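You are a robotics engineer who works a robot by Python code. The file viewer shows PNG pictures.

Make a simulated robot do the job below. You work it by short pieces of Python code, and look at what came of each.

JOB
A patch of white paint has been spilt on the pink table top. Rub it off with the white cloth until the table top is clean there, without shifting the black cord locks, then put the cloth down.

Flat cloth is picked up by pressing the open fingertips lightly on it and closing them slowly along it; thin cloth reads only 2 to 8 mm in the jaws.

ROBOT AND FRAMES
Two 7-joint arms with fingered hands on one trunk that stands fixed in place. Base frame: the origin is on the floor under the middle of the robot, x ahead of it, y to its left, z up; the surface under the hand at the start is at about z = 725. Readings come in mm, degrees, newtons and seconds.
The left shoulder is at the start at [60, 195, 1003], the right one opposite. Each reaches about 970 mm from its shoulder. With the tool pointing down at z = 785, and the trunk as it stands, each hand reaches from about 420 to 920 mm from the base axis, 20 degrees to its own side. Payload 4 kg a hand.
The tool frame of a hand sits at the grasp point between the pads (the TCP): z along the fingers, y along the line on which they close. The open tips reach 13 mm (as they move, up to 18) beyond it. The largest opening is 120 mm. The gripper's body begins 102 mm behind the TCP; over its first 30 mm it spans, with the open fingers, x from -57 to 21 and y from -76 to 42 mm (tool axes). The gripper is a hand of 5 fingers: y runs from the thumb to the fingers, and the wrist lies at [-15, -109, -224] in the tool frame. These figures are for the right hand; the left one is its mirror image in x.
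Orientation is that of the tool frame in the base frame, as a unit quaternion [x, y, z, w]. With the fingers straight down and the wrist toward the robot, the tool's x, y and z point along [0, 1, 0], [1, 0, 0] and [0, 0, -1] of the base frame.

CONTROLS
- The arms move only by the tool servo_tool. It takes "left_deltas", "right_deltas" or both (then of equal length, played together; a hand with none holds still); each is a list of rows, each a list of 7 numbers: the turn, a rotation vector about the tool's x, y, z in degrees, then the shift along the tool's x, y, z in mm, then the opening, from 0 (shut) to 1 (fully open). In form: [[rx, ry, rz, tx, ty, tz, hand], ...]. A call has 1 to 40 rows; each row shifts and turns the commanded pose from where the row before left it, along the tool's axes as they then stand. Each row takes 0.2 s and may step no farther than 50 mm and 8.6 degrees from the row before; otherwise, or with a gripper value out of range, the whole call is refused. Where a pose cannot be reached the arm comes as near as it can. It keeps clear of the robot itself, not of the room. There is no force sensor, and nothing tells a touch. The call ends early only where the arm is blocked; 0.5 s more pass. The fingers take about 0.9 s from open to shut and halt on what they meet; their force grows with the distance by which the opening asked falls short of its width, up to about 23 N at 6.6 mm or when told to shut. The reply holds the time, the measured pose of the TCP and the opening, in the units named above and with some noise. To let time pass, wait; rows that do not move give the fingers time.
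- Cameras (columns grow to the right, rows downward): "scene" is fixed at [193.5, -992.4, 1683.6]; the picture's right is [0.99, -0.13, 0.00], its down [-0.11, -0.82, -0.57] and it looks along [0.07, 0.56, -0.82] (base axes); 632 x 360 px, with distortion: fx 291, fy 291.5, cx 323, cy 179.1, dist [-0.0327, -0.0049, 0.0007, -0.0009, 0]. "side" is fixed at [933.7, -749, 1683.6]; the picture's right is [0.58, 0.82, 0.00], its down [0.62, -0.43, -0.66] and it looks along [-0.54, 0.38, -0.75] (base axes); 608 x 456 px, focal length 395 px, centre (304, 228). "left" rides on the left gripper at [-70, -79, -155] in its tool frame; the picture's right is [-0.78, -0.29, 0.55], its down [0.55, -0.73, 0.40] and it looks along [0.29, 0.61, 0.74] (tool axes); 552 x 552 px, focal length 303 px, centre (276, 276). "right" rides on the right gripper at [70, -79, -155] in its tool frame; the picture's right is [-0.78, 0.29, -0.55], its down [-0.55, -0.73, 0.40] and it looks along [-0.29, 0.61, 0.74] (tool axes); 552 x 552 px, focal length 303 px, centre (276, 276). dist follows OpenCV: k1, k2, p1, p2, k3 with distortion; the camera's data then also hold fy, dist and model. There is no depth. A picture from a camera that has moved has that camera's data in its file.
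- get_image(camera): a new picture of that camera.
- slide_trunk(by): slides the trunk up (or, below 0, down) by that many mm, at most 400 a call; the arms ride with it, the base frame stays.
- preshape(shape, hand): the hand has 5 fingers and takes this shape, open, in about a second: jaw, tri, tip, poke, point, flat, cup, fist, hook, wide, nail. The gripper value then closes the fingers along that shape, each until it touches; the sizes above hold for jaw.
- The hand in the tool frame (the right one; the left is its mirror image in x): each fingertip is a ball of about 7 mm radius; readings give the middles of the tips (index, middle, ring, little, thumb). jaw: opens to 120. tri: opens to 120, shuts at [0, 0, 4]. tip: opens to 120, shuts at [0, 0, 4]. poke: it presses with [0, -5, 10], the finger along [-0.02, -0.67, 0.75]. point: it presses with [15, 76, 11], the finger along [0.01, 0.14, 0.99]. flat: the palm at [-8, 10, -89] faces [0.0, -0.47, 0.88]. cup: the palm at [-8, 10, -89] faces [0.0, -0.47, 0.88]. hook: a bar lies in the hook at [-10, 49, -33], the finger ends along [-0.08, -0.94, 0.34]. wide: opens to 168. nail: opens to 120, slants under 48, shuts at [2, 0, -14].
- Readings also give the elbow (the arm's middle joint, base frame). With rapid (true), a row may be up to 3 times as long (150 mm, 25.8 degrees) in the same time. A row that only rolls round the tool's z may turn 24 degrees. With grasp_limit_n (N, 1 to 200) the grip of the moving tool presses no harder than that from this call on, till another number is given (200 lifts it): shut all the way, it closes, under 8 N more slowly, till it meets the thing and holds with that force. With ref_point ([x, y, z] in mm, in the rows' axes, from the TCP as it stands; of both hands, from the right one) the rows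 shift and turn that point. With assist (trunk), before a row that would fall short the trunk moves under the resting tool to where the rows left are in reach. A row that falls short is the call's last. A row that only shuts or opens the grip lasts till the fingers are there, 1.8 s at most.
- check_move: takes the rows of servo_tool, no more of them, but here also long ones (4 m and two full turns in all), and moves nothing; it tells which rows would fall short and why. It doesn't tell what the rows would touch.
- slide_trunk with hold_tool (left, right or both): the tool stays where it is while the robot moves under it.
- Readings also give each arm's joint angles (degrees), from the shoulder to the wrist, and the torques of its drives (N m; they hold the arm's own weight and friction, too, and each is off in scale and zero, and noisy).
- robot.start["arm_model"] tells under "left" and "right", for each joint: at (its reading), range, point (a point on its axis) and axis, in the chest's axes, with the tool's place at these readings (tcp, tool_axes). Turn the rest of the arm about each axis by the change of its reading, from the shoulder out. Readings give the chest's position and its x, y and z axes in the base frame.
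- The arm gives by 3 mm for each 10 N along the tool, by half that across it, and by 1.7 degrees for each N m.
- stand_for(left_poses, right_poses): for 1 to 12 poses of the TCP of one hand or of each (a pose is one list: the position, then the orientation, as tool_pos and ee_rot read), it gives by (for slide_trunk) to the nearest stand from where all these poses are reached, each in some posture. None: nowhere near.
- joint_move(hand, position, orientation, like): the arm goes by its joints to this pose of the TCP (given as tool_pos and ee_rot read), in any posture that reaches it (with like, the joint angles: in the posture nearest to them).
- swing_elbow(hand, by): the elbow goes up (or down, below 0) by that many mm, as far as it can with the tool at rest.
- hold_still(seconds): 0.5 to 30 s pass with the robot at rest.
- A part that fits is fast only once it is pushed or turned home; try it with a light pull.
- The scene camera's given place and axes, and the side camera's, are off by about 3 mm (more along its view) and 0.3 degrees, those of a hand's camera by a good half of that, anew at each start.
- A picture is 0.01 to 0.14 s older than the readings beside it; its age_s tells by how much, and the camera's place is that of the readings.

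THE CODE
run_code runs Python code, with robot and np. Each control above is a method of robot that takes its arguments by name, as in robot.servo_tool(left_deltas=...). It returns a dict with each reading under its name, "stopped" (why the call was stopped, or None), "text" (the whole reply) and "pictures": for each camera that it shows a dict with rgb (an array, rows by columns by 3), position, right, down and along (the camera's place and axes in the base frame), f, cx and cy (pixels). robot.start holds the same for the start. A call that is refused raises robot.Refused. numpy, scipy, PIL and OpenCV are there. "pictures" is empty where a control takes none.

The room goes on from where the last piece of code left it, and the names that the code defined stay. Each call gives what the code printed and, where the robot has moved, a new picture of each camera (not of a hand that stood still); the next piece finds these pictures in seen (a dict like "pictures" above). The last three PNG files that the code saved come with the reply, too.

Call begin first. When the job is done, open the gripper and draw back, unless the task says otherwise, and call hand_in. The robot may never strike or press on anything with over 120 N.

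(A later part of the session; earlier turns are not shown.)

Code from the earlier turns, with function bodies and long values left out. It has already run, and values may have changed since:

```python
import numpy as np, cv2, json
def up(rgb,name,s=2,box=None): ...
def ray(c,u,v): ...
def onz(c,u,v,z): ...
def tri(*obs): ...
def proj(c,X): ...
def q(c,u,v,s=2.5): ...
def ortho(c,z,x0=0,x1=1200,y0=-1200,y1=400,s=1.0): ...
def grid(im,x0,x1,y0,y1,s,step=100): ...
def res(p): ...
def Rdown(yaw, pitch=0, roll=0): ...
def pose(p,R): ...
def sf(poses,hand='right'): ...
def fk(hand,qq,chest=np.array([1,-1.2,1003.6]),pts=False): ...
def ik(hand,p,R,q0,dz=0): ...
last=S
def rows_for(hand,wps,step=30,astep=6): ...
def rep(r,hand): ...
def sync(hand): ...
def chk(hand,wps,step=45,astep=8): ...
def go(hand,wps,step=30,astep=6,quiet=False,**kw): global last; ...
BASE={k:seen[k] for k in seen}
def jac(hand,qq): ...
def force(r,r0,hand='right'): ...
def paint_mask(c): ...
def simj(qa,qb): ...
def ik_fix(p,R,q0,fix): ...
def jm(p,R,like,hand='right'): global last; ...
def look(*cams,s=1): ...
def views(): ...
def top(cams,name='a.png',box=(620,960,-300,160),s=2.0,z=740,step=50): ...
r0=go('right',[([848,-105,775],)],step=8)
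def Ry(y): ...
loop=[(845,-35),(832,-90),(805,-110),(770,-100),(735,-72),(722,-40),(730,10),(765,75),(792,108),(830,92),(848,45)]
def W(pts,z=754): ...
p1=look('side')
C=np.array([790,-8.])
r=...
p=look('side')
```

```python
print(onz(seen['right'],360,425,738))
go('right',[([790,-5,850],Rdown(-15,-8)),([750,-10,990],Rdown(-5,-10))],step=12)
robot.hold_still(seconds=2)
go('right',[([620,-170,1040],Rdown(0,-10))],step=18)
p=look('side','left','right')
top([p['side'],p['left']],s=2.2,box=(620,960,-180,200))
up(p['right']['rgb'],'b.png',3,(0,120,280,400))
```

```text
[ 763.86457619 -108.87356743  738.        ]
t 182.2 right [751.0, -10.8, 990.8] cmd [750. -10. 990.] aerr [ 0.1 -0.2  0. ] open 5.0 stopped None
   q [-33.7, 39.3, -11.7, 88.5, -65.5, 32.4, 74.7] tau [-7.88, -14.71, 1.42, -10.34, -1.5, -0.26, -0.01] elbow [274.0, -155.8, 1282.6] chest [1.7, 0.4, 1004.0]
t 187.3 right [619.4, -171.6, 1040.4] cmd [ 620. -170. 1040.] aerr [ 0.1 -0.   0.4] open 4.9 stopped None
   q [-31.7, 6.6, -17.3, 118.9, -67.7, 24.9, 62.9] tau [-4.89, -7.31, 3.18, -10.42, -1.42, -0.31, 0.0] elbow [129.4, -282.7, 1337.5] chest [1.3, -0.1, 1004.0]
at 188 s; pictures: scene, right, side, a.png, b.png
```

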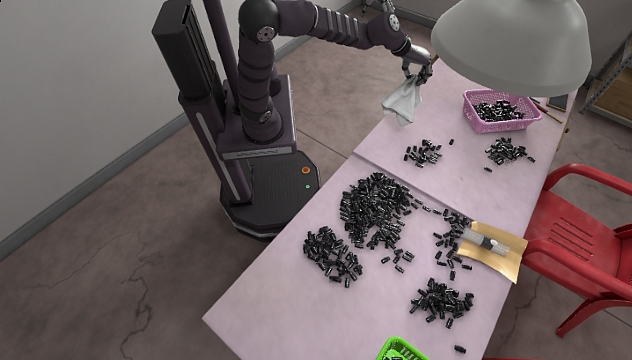

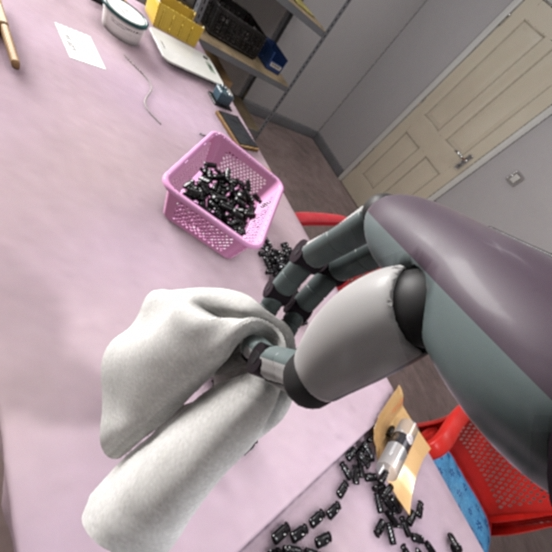

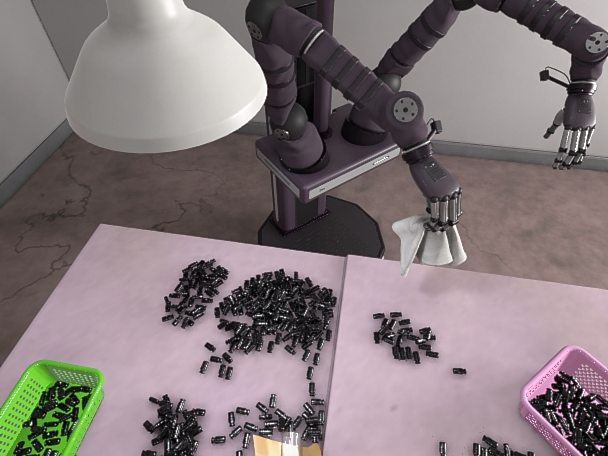

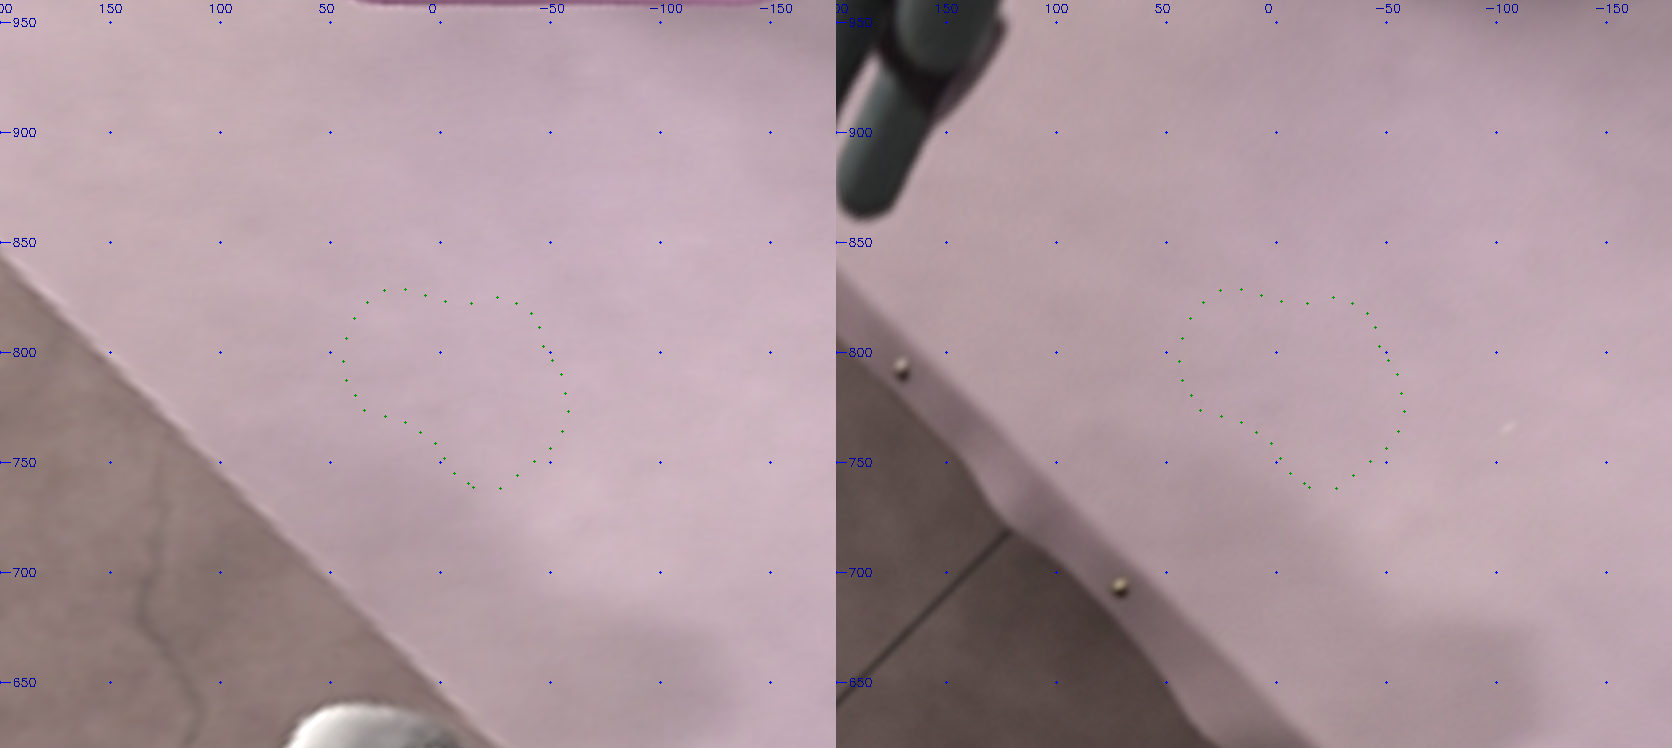

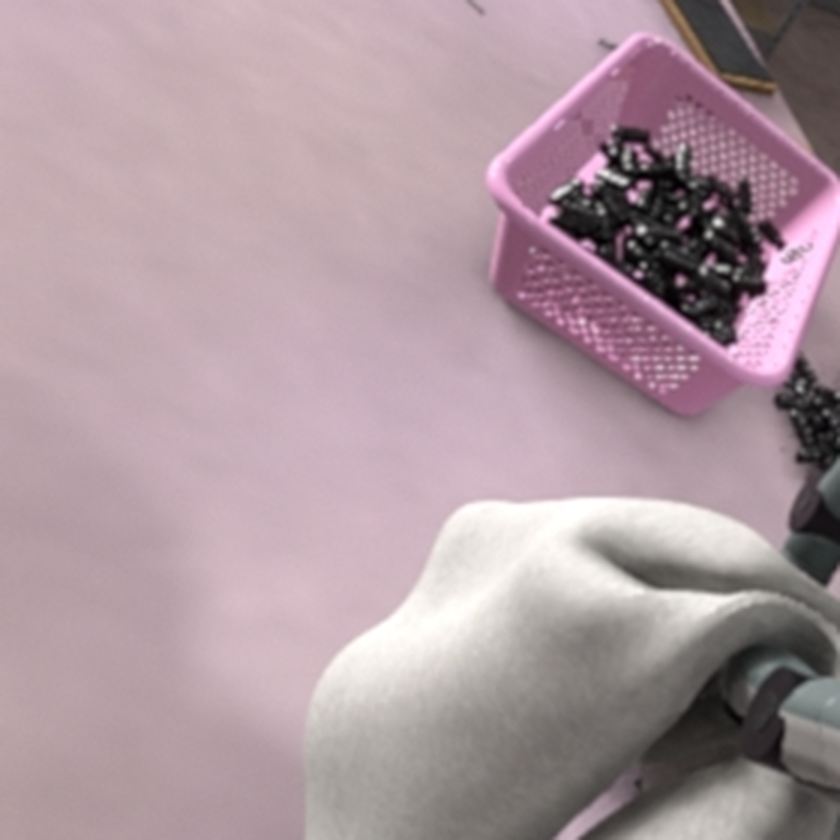

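```python
sync('left')
w=[([740,150,870],Rdown(-55))]
chk('left',w)
go('left',w,step=25)
def avg(cam,n=5):
    ps=[robot.get_image(camera=cam)['pictures'][cam] for i in range(n)]
    c=dict(ps[-1]);c['rgb']=np.mean([x['rgb'] for x in ps],0).round().astype(np.uint8);return c
def enh(c,g=6):
    a=c['rgb'].astype(np.float32)[...,1];d=a-cv2.medianBlur(c['rgb'][...,1].copy(),31).astype(np.float32)
    c2=dict(c);c2['rgb']=np.repeat(np.clip(128+g*d,0,255).astype(np.uint8)[...,None],3,2);return c2
l=avg('left');top([l,enh(l)],s=2.2,box=(620,960,-180,200))
```

```text
6 every row is in reach
left fingertips at the last pose, as now bent (base frame): [[772.0, 90.0, 866.0], [786.0, 100.0, 866.0], [800.0, 109.0, 871.0], [813.0, 117.0, 889.0], [700.0, 203.0, 868.0]]
t 192.9 left [738.4, 147.8, 870.7] cmd [740. 150. 870.] aerr [ 0.1 -0.1 -0.2] open 119.7 stopped None
   q [-13.4, 50.3, -18.4, 60.2, 29.8, 52.5, -69.2] tau [-8.82, -21.9, 2.48, -9.27, 0.19, -0.19, 0.16] elbow [347.7, 210.8, 1207.9] chest [1.7, 0.6, 1004.3]
at 193 s; pictures: scene, left, side, a.png
```

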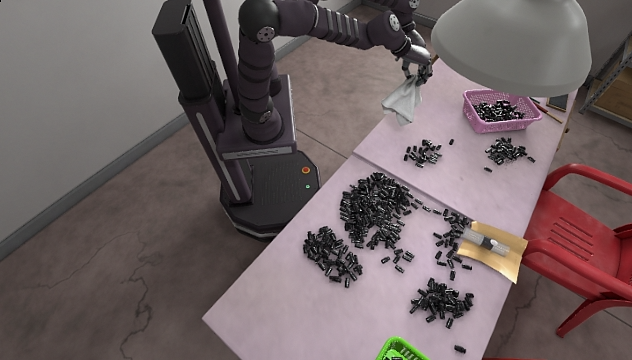

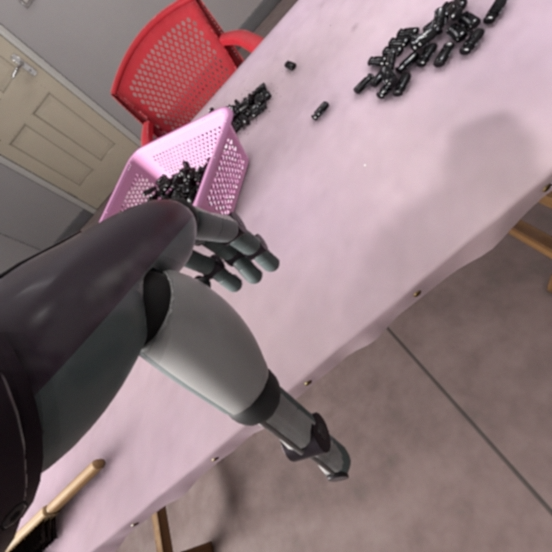

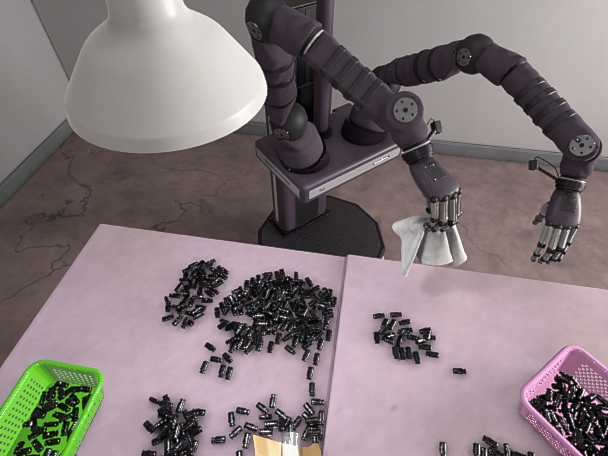

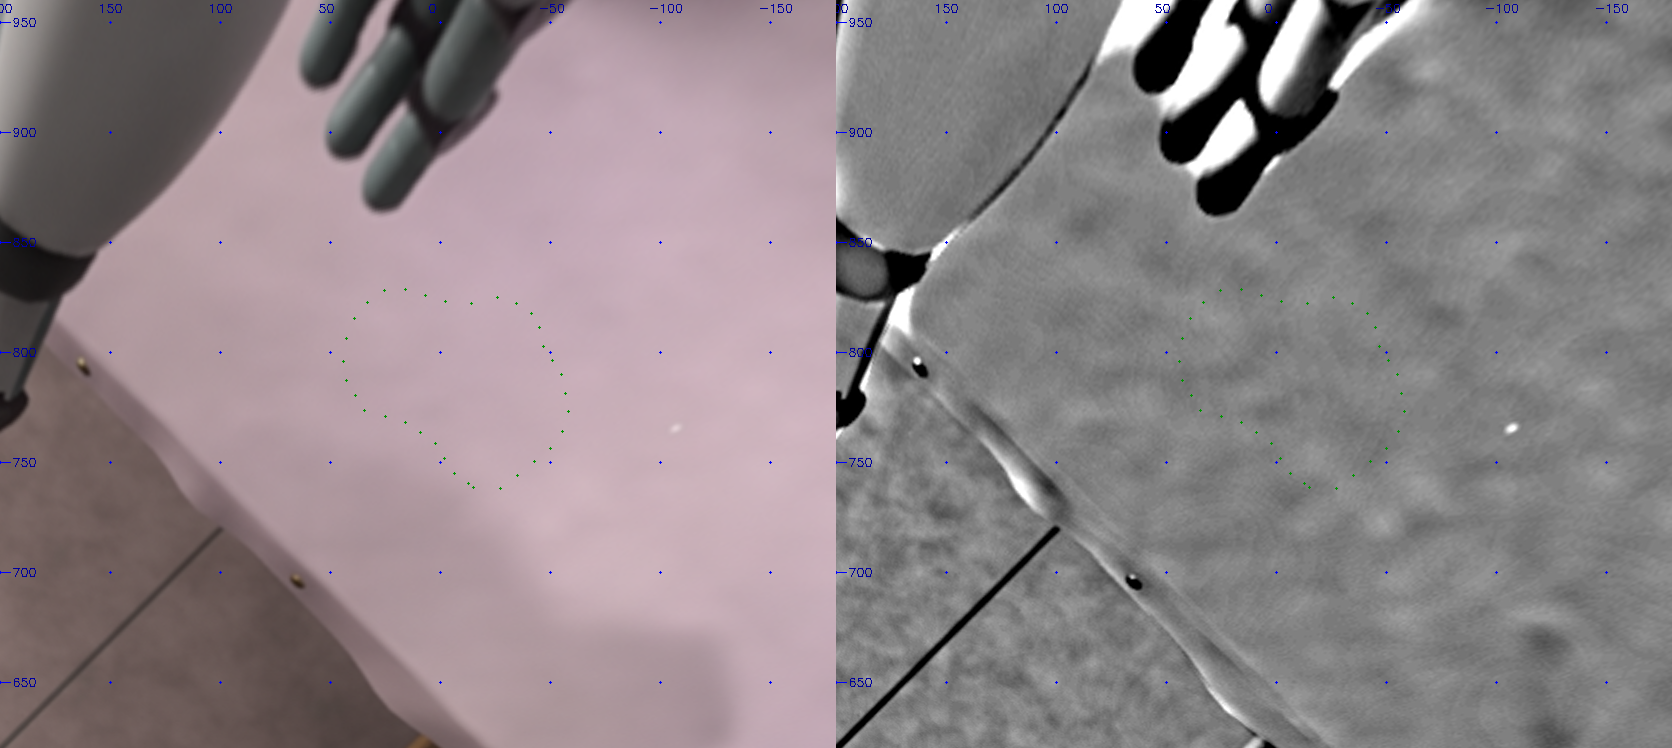

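```python
go('left',[([620,320,980],Rdown(-50))],step=25)
Rs=Rdown(-28,-5)
w=[([690,70,990],Rdown(-15,-5)),([700,65,860],Rs),([745,10,810],Rs),([790,-50,795],Rs)]
chk('right',w+[([790,-115,790],),([780,-112,754],)])
go('right',w[:1],step=20);go('right',w[1:],step=12)
p=look('side','right');top([p['side'],p['right']],s=1.6,box=(560,960,-320,160))
```

```text
t 195.8 left [618.3, 318.8, 978.8] cmd [620. 320. 980.] aerr [-0.1  0.2  0. ] open 119.7 stopped None
   q [-8.4, 23.4, -23.4, 79.2, 26.4, 60.1, -75.4] tau [-7.39, -15.9, 2.04, -9.4, 0.21, -0.14, 0.25] elbow [232.5, 290.2, 1298.9] chest [1.3, 1.1, 1004.3]
16 every row is in reach
right fingertips at the last pose, as now bent (base frame): [[796.0, -114.0, 751.0], [784.0, -128.0, 751.0], [772.0, -141.0, 755.0], [766.0, -153.0, 770.0], [778.0, -106.0, 751.0]]
t 198.8 right [688.8, 69.5, 989.2] cmd [690.  70. 990.] aerr [-0.  -0.2 -0.3] open 4.7 stopped None
   q [-42.0, 42.6, -8.3, 86.1, -59.8, 49.0, 84.4] tau [-8.03, -14.48, 0.73, -10.37, -2.0, 0.02, 0.06] elbow [260.2, -111.1, 1283.7] chest [2.7, 0.4, 1003.4]
t 204.5 right [790.5, -51.4, 795.0] cmd [790. -50. 795.] aerr [ 0.1 -0.1 -0.3] open 4.8 stopped None
   q [-28.4, 62.4, -17.1, 77.7, -67.6, 35.8, 99.7] tau [-9.37, -17.55, -1.38, -9.55, -1.45, 0.27, 0.08] elbow [355.2, -101.8, 1177.6] chest [3.1, 0.1, 1003.5]
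at 204 s; pictures: scene, right, left, side, a.png
```

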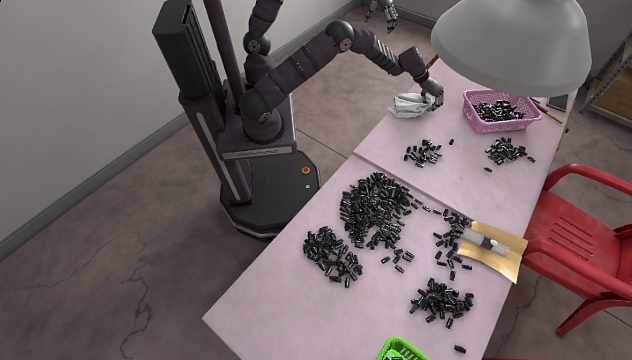

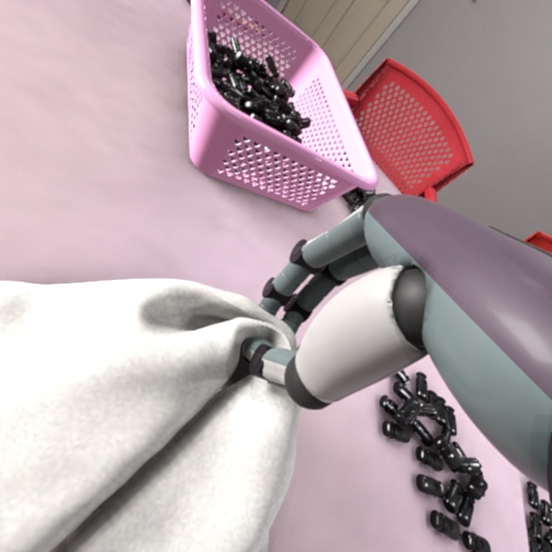

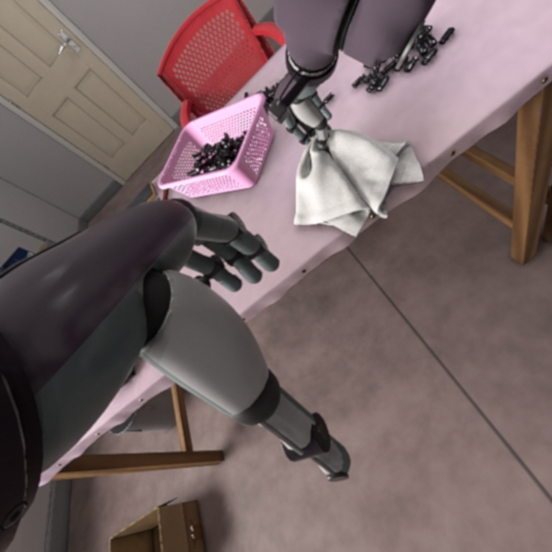

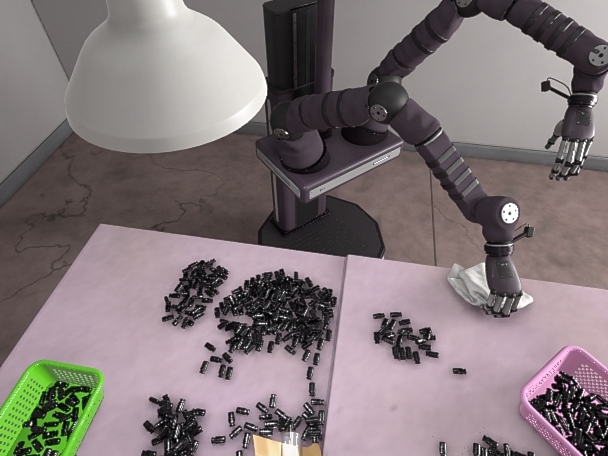

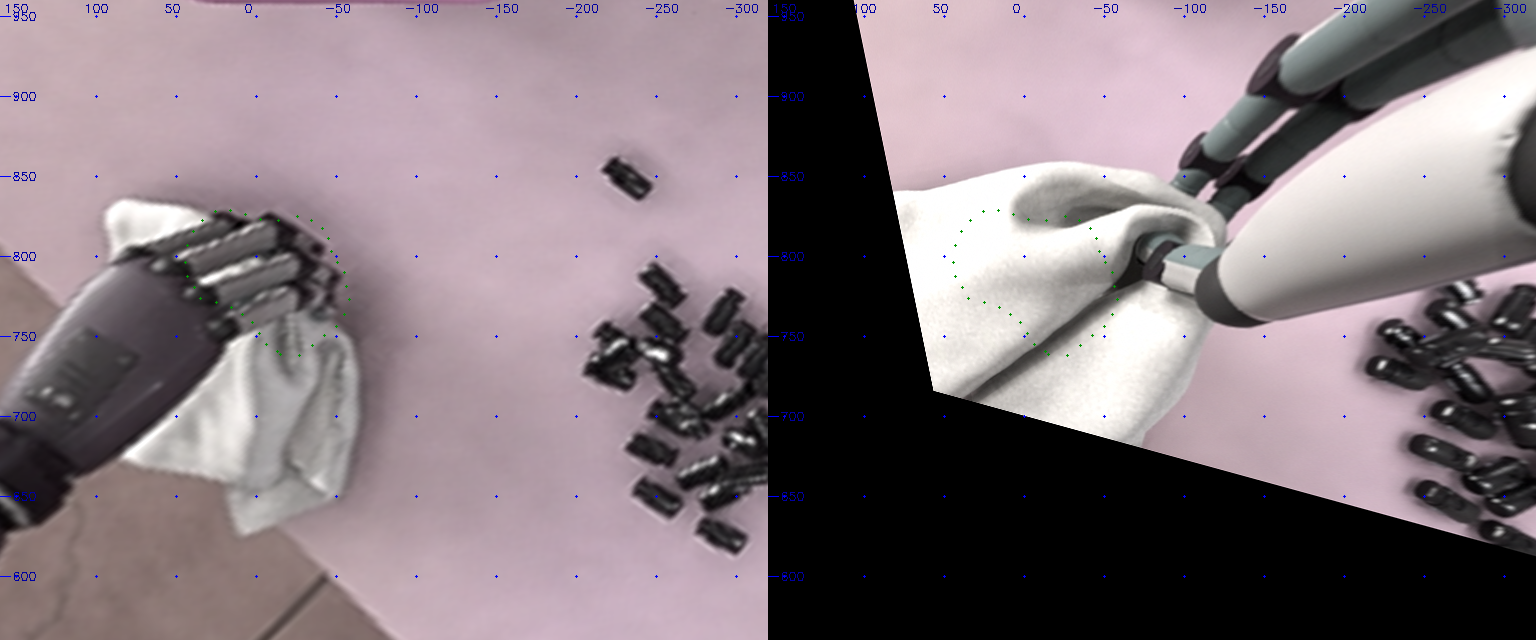

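```python
go('right',[([785,-118,792],)],step=10)
r0=go('right',[([780,-118,776],)],step=8)
for z in(766,761,757,754):
    r=go('right',[([776,-118,z],)],quiet=True);F=force(r,r0);print(z,r['right_tool_pos'],F,r['right_opening'])
    if F[2]>7:break
p=look('side','right');top([p['side'],p['right']],s=1.6,box=(560,960,-320,160))
```

```text
t 206.3 right [785.2, -119.1, 792.1] cmd [ 785. -118.  792.] aerr [ 0.1 -0.1 -0.2] open 4.8 stopped None
   q [-25.9, 58.0, -22.0, 85.0, -72.6, 28.3, 102.6] tau [-8.8, -17.11, -1.57, -8.84, -1.1, 0.36, 0.03] elbow [350.5, -131.3, 1196.8] chest [3.0, -0.0, 1003.5]
t 207.6 right [780.9, -119.2, 776.0] cmd [ 780. -118.  776.] aerr [ 0.1 -0.1 -0.2] open 4.8 stopped None
   q [-26.8, 59.3, -24.1, 86.3, -74.6, 26.2, 106.2] tau [-8.71, -16.22, -1.43, -9.07, -0.73, 0.5, -0.02] elbow [352.1, -127.4, 1189.7] chest [3.0, -0.0, 1003.5]
766 [778.2, -119.7, 766.9] [ 1.3 -0.  -0.6] 4.8
761 [777.1, -120.6, 761.2] [ 1.8 -0.7 -0.1] 4.8
757 [777.6, -118.3, 757.4] [ 3.2 -0.2  1. ] 4.8
754 [777.1, -120.1, 758.1] [ 2.4 -0.3  3.5] 4.6
at 211 s; pictures: scene, right, side, a.png
```

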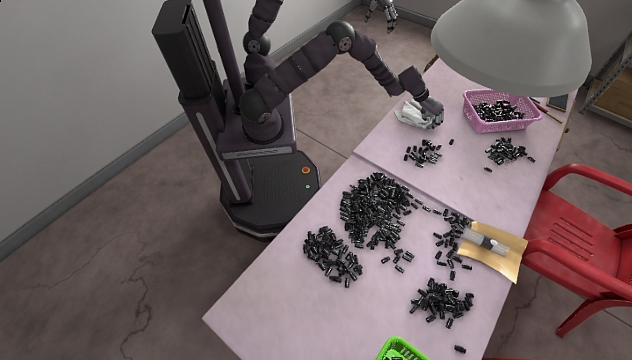

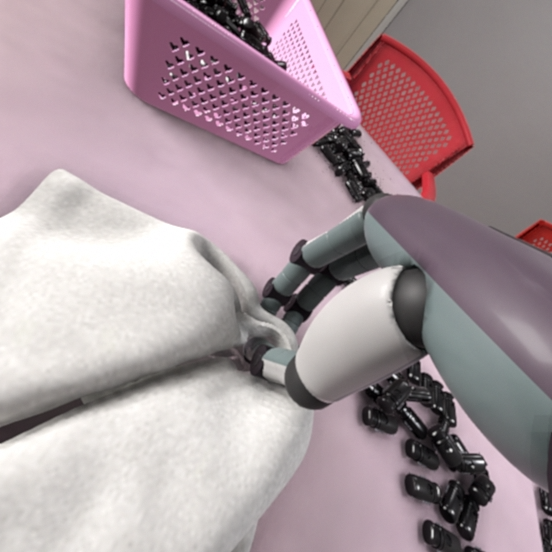

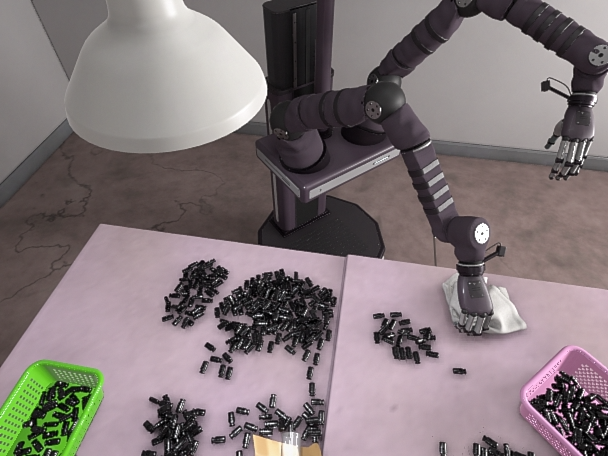

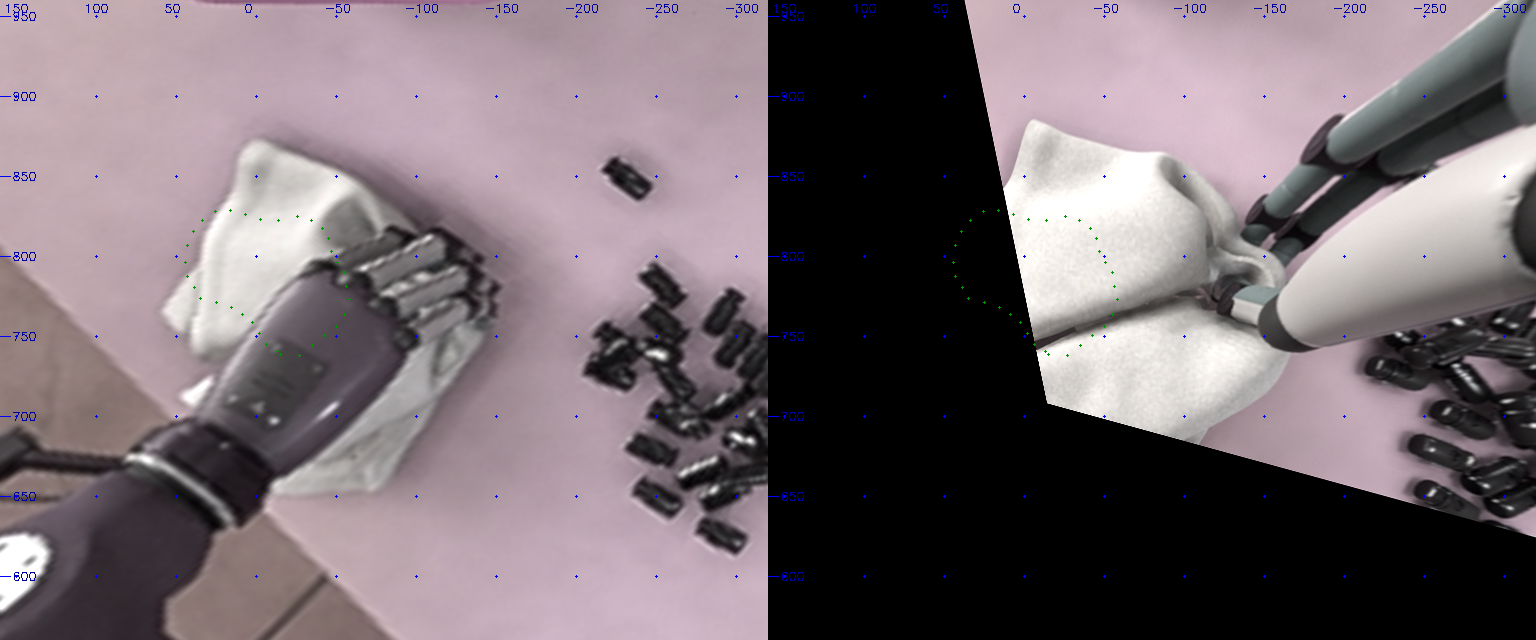

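```python
z=753.5
pts=[(755,-110),(790,-110),(790,-98),(755,-98),(760,-116),(778,-116),(770,-90),(790,-20)]
r=go('right',[([x,y,z],) for x,y in pts],step=6);print(force(r,r0))
go('right',[([790,-5,850],Rdown(-15,-8)),([750,-10,990],Rdown(-5,-10))],step=12)
robot.hold_still(seconds=1.5)
go('right',[([620,-170,1040],Rdown(0,-10))],step=18)
go('left',[([740,150,870],Rdown(-55))],step=25)
l=avg('left');top([l,enh(l)],s=2.0,box=(600,960,-220,200))
```

```text
t 220.3 right [791.4, -22.4, 755.8] cmd [790.  -20.  753.5] aerr [-0.3  0.1  0.2] open 4.6 stopped None
   q [-29.5, 68.6, -18.0, 74.1, -68.3, 35.5, 104.2] tau [-10.28, -14.11, 1.54, -7.3, -0.48, -0.71, 0.09] elbow [362.0, -81.4, 1146.1] chest [2.4, -0.0, 1003.3]
[ 2.8 -3.4  2.2]
t 226.0 right [751.9, -12.4, 987.0] cmd [750. -10. 990.] aerr [ 0.  -0.1 -0.1] open 4.4 stopped None
   q [-32.7, 39.3, -10.6, 88.5, -66.7, 32.4, 75.1] tau [-8.08, -14.91, 1.04, -10.26, -1.65, -0.23, 0.0] elbow [275.7, -158.8, 1280.9] chest [2.7, 0.3, 1003.1]
t 230.4 right [619.9, -171.3, 1039.3] cmd [ 620. -170. 1040.] aerr [-0.1  0.1  0.1] open 4.3 stopped None
   q [-30.2, 6.5, -15.7, 119.0, -68.4, 25.0, 63.4] tau [-5.14, -7.28, 3.17, -10.14, -1.4, -0.32, -0.01] elbow [130.3, -286.3, 1338.6] chest [1.6, -0.3, 1002.1]
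t 233.0 left [738.5, 149.4, 869.9] cmd [740. 150. 870.] aerr [-0.1 -0.  -0. ] open 119.7 stopped None
   q [-13.3, 49.9, -18.1, 60.7, 29.9, 52.2, -69.6] tau [-8.88, -21.93, 1.56, -8.58, 0.28, -0.38, 0.04] elbow [346.9, 207.7, 1208.1] chest [2.1, -0.6, 1002.0]
at 233 s; pictures: scene, right, left, side, a.png
```

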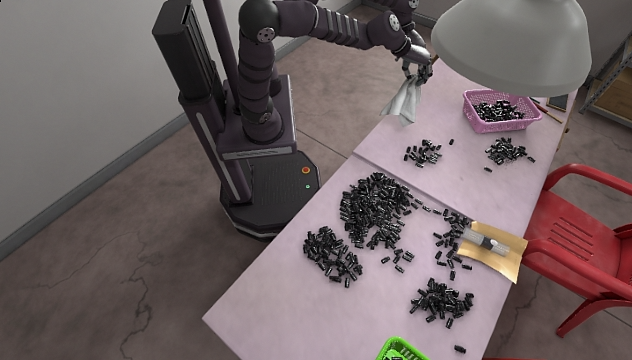

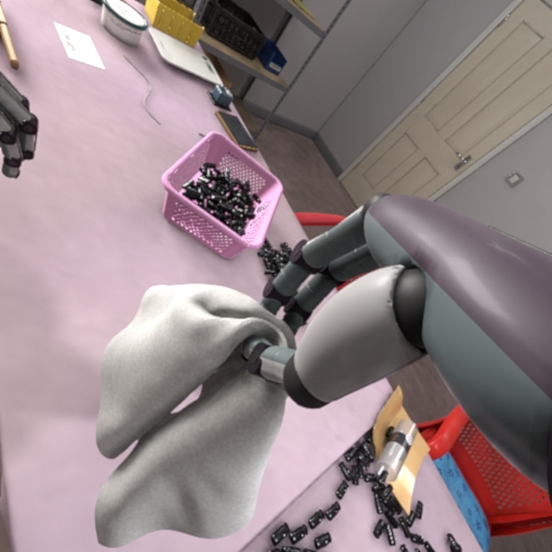

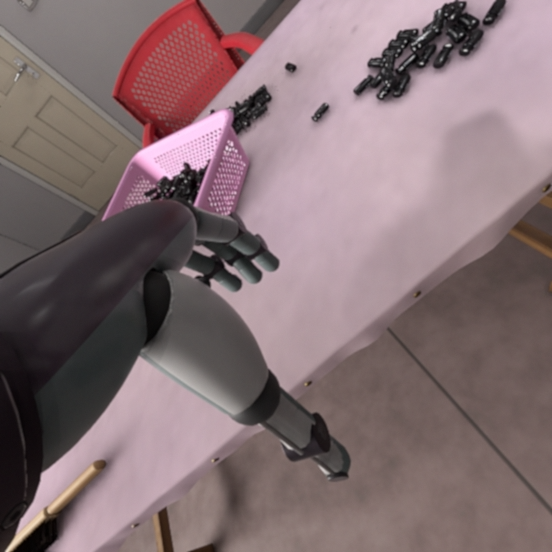

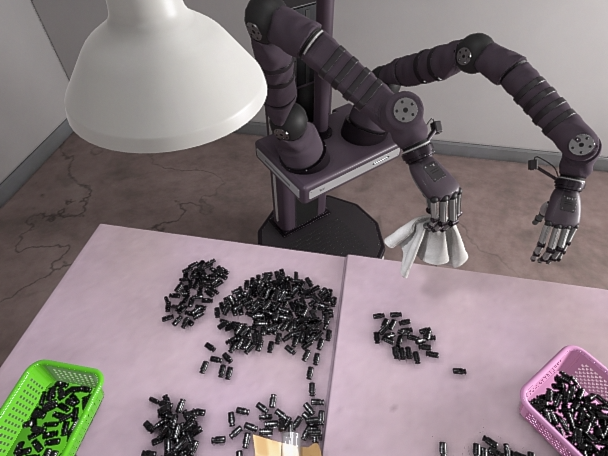

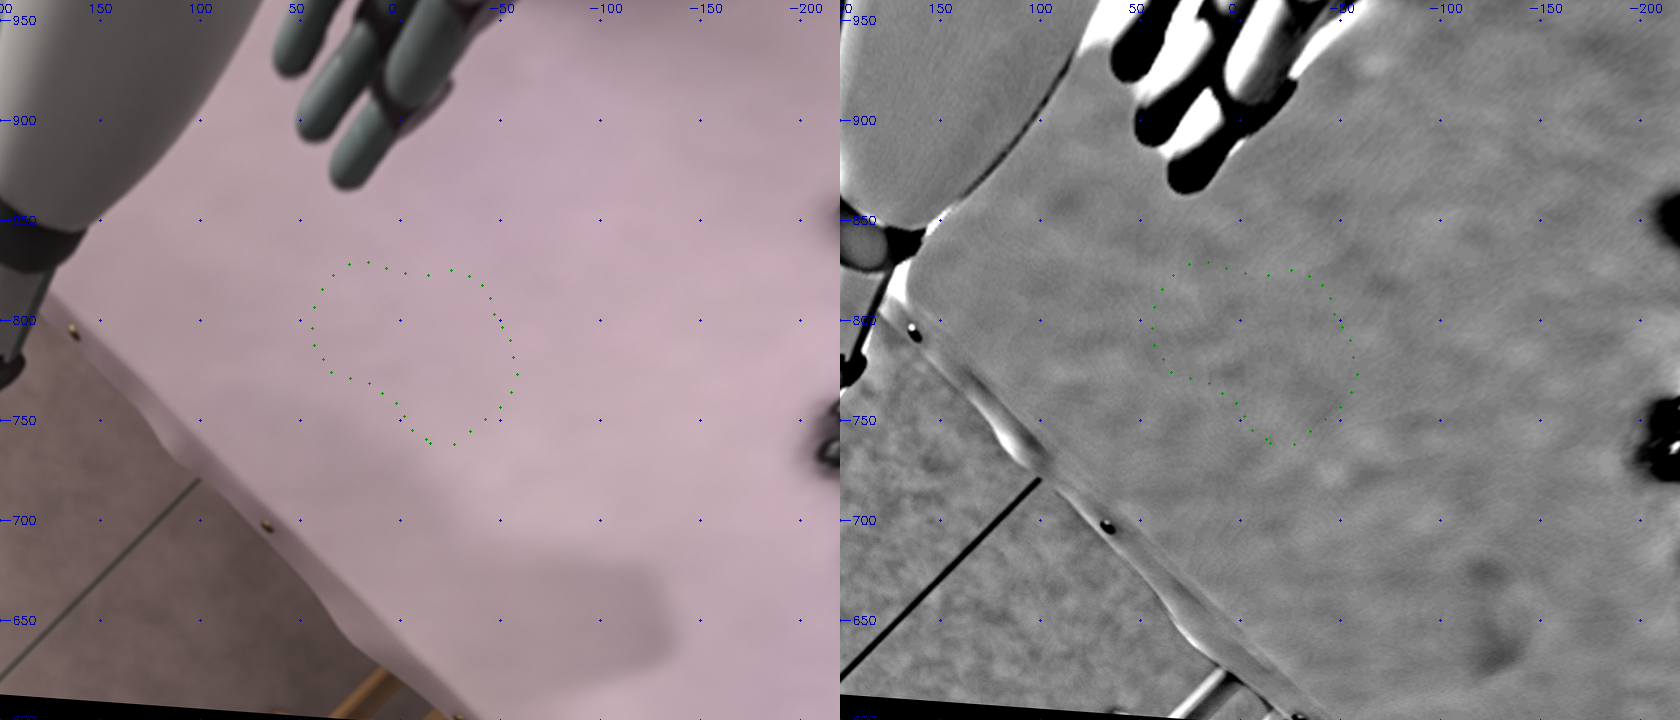

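```python
go('left',[([600,300,980],Rdown(-45))],step=25)
wb=[([520,-300,1050],Rdown(-15,-6)),([330,-510,1045],Rdown(-40,-3)),([130,-720,1030],Rdown(-65,-1)),([105,-840,960],Rdown(-70,-1))]
chk('right',wb+[([105,-855,760],Rdown(-70,-1))])
print(last['right_opening'],last['right_fingertips'])
```

```text
t 236.5 left [598.2, 298.8, 982.4] cmd [600. 300. 980.] aerr [-0.   0.1  0.1] open 119.7 stopped None
   q [-17.0, 18.6, -29.2, 87.9, 25.2, 53.4, -70.0] tau [-6.27, -12.88, 2.08, -9.31, 0.37, -0.23, 0.1] elbow [201.1, 281.6, 1316.3] chest [2.5, -0.1, 1002.3]
27 every row is in reach
right fingertips at the last pose, as now bent (base frame): [[117.0, -867.0, 753.0], [99.0, -869.0, 755.0], [82.0, -871.0, 758.0], [69.0, -878.0, 773.0], [109.0, -849.0, 755.0]]
4.3 [[7.2, 13.7, 6.2], [-11.5, 10.0, 4.1], [-27.7, 6.0, 0.4], [-41.7, 7.5, -14.8], [4.8, -6.3, 2.4]]
at 237 s; pictures: scene, left, side
```

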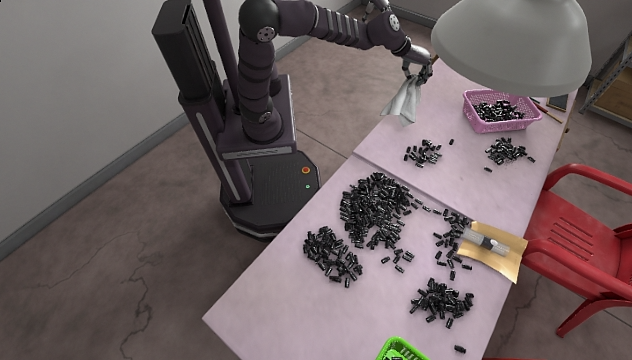

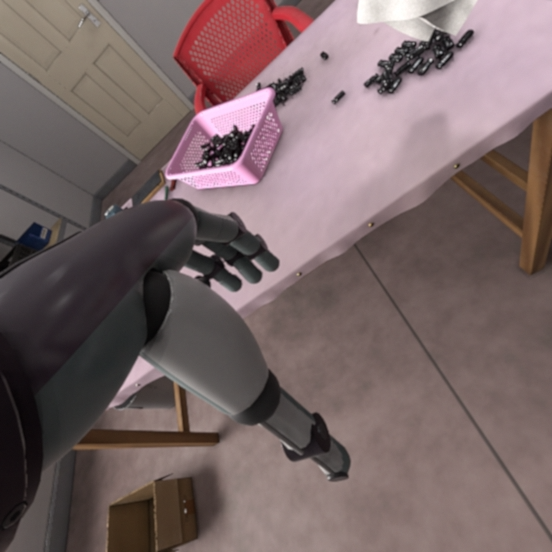

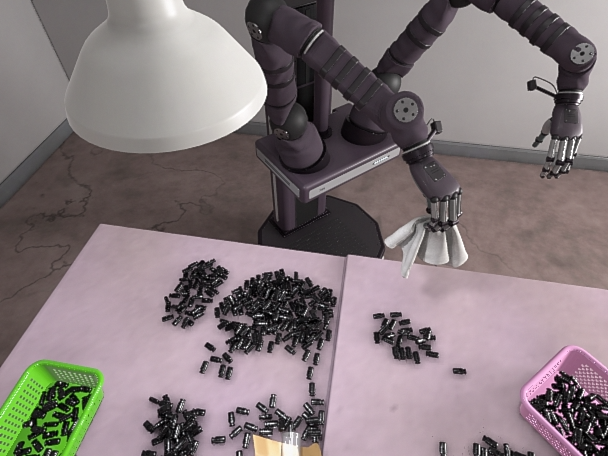

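```python
go('right',wb[:2],step=20)
go('right',wb[2:],step=20)
```

```text
t 243.1 right [330.6, -511.8, 1044.1] cmd [ 330. -510. 1045.] aerr [ 0.1 -0.2 -0.1] open 4.4 stopped None
   q [-11.4, -38.7, -25.4, 134.7, -66.2, 50.0, 50.1] tau [-0.24, 2.06, 5.55, -9.02, -2.1, -0.4, 0.07] elbow [-127.5, -345.3, 1263.5] chest [0.6, -0.9, 1002.4]
t 248.4 right [104.2, -840.4, 959.4] cmd [ 105. -840.  960.] aerr [ 0.2 -0.2 -0.3] open 4.4 stopped None
   q [-27.8, -41.2, -77.4, 96.6, -73.2, 44.3, 32.4] tau [1.46, 11.24, 8.25, -6.6, -1.85, -0.69, 0.08] elbow [-123.3, -414.4, 1209.1] chest [0.4, -1.4, 1002.6]
at 248 s; pictures: scene, right, side
```

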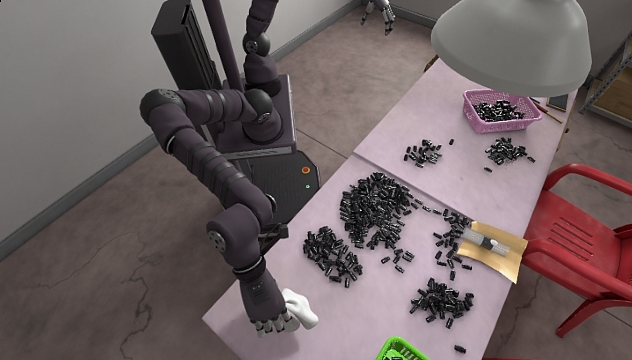

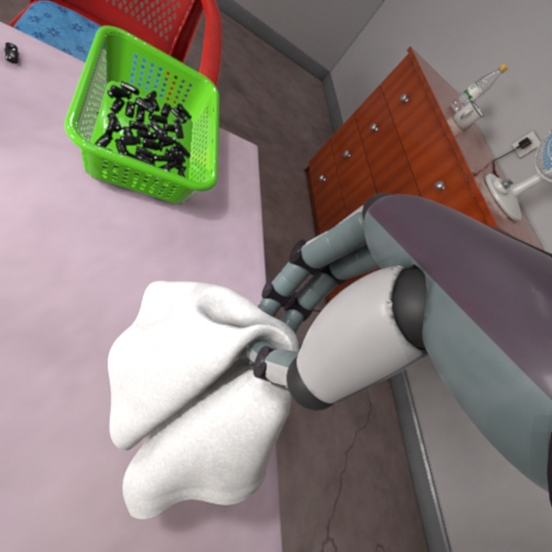

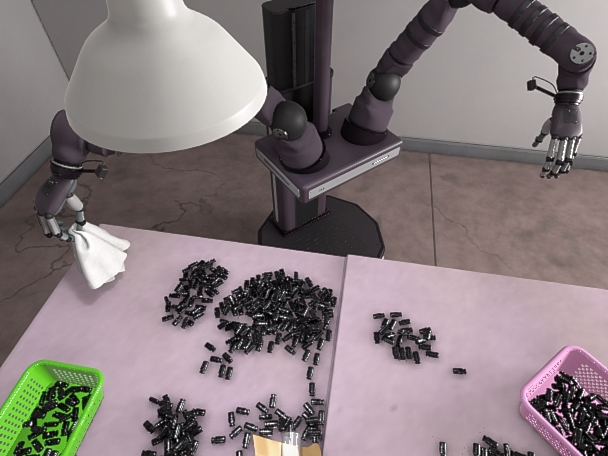

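```python
Rp=Rdown(-70,-1)
w=[([100,-850,900],Rp),([100,-880,820],Rp)]
chk('right',w+[([100,-890,760],Rp)])
go('right',w,step=10)
```

```text
6 every row is in reach
right fingertips at the last pose, as now bent (base frame): [[111.0, -901.0, 753.0], [94.0, -906.0, 753.0], [76.0, -906.0, 758.0], [64.0, -913.0, 773.0], [98.0, -886.0, 755.0]]
t 256.0 right [99.3, -880.7, 818.8] cmd [ 100. -880.  820.] aerr [ 0.1 -0.3 -0.3] open 4.4 stopped None
   q [-41.5, -49.1, -98.4, 93.8, -88.7, 32.9, 40.3] tau [2.37, 15.06, 8.89, -5.54, -1.43, -0.43, 0.0] elbow [-117.3, -465.5, 1143.7] chest [0.7, -1.8, 1002.8]
at 256 s; pictures: scene, right, side
```

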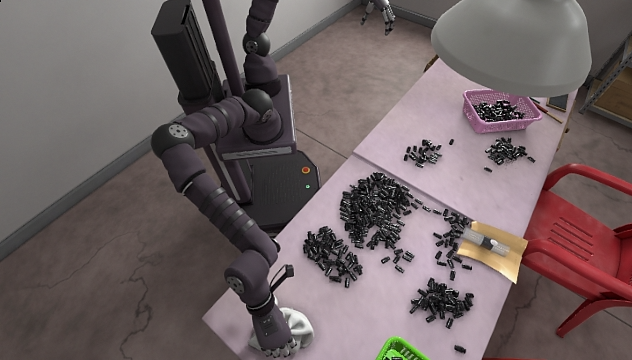

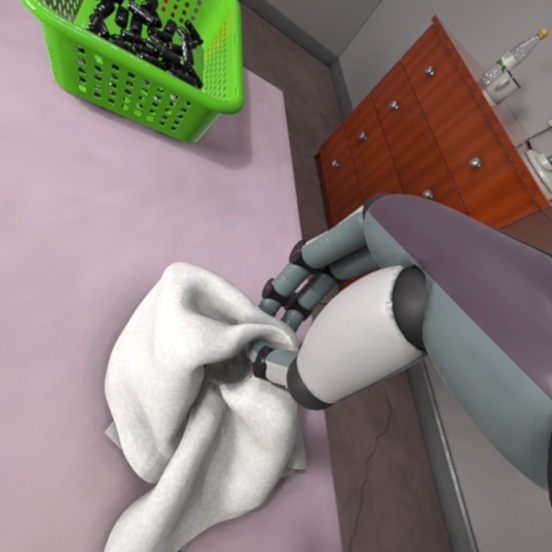

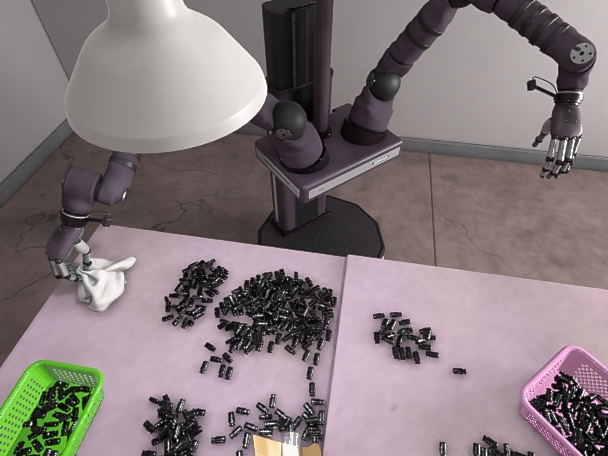

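```python
r0=last
r=go('right',[([108,-892,765],Rp)],step=7);print(force(r,r0))
go('right',[(None,None,0.7,8),(None,None,0.7,3)])
go('right',[([108,-892,850],Rp)],step=10)
```

```text
t 258.5 right [110.1, -893.4, 765.4] cmd [ 108. -892.  765.] aerr [ 0.1 -0.3 -0.3] open 4.4 stopped None
   q [-47.4, -53.7, -105.0, 90.6, -96.3, 30.2, 44.9] tau [1.46, 14.85, 7.49, -4.79, -1.37, -0.33, 0.06] elbow [-109.2, -485.5, 1112.0] chest [0.7, -1.7, 1002.9]
[-0.6 -0.3  1.9]
t 263.3 right [108.4, -893.1, 763.7] cmd [ 108. -892.  765.] aerr [ 0.2 -0.2 -0.3] open 83.4 stopped None
   q [-47.4, -53.7, -105.0, 90.7, -96.4, 30.2, 45.0] tau [1.72, 16.07, 8.64, -4.93, -1.51, -0.45, 0.02] elbow [-111.8, -485.0, 1108.5] chest [0.7, -1.9, 1002.8]
t 265.7 right [108.4, -892.5, 848.2] cmd [ 108. -892.  850.] aerr [ 0.2 -0.2 -0.3] open 83.7 stopped None
   q [-43.5, -47.9, -96.3, 89.6, -83.5, 36.5, 35.7] tau [1.79, 15.38, 8.9, -6.06, -1.52, -0.5, -0.03] elbow [-103.3, -472.1, 1152.1] chest [0.7, -1.9, 1002.8]
at 266 s; pictures: scene, right, side
```

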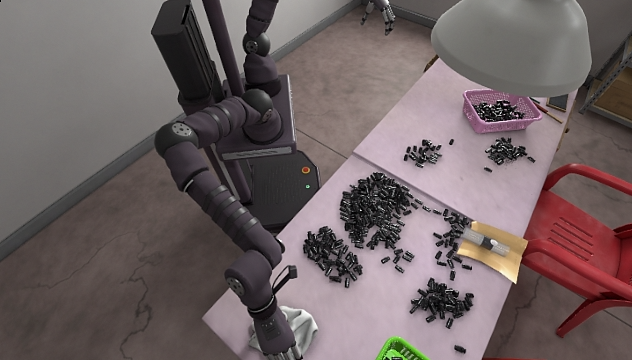

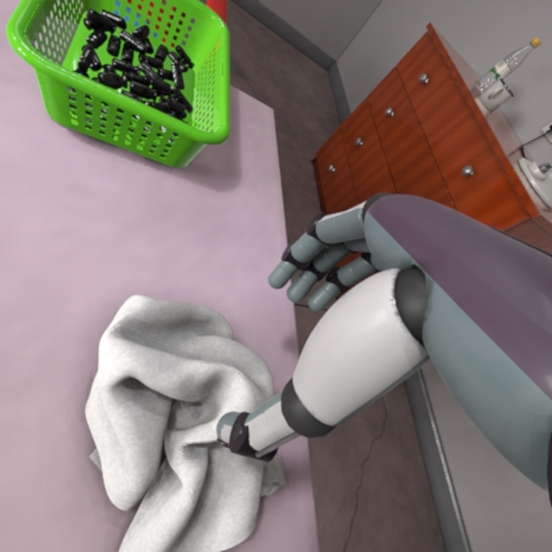

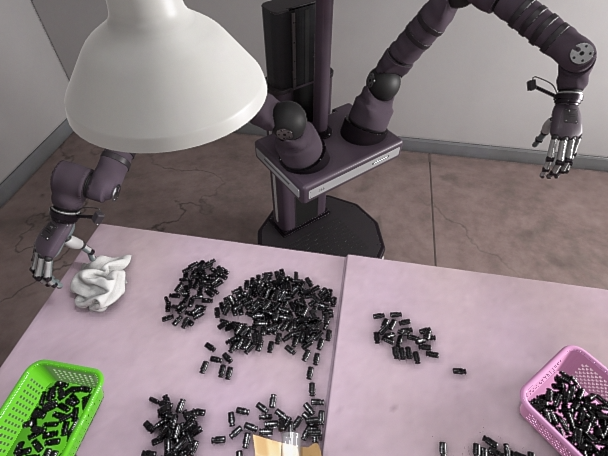

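```python
w=[([110,-740,980],Rp,1.0)]
chk('right',w);go('right',w,step=20)
robot.hold_still(seconds=2)
s1=avg('side');c1=avg('scene')
def dif(a,b):
    a=cv2.GaussianBlur(a.astype(np.float32),(0,0),0.7);b=cv2.GaussianBlur(b.astype(np.float32),(0,0),0.7)
    b*=np.median(a)/np.median(b)
    return np.clip(np.abs(a-b).max(2)*4,0,255).astype(np.uint8)
up(dif(s1['rgb'],BASE['side']['rgb']),'a.png',2,(0,200,608,456))
up(dif(c1['rgb'],BASE['scene']['rgb']),'b.png',2.5,(190,50,600,360))
l=avg('left');top([s1,l,enh(l)],name='c.png',s=1.3,box=(560,980,-220,200))
```

```text
5 every row is in reach
right fingertips at the last pose, as now bent (base frame): [[133.0, -786.0, 975.0], [117.0, -791.0, 974.0], [101.0, -797.0, 979.0], [89.0, -804.0, 994.0], [94.0, -695.0, 974.0]]
t 269.1 right [109.0, -742.7, 977.5] cmd [ 110. -740.  980.] aerr [ 0.2 -0.2 -0.3] open 119.8 stopped None
   q [-5.7, -40.6, -58.8, 116.8, -74.3, 42.4, 42.3] tau [1.66, 5.91, 7.38, -7.7, -1.87, -0.61, -0.01] elbow [-147.3, -339.7, 1245.7] chest [0.6, -1.4, 1002.5]
at 271 s; pictures: scene, right, side, a.png, b.png, c.png
```

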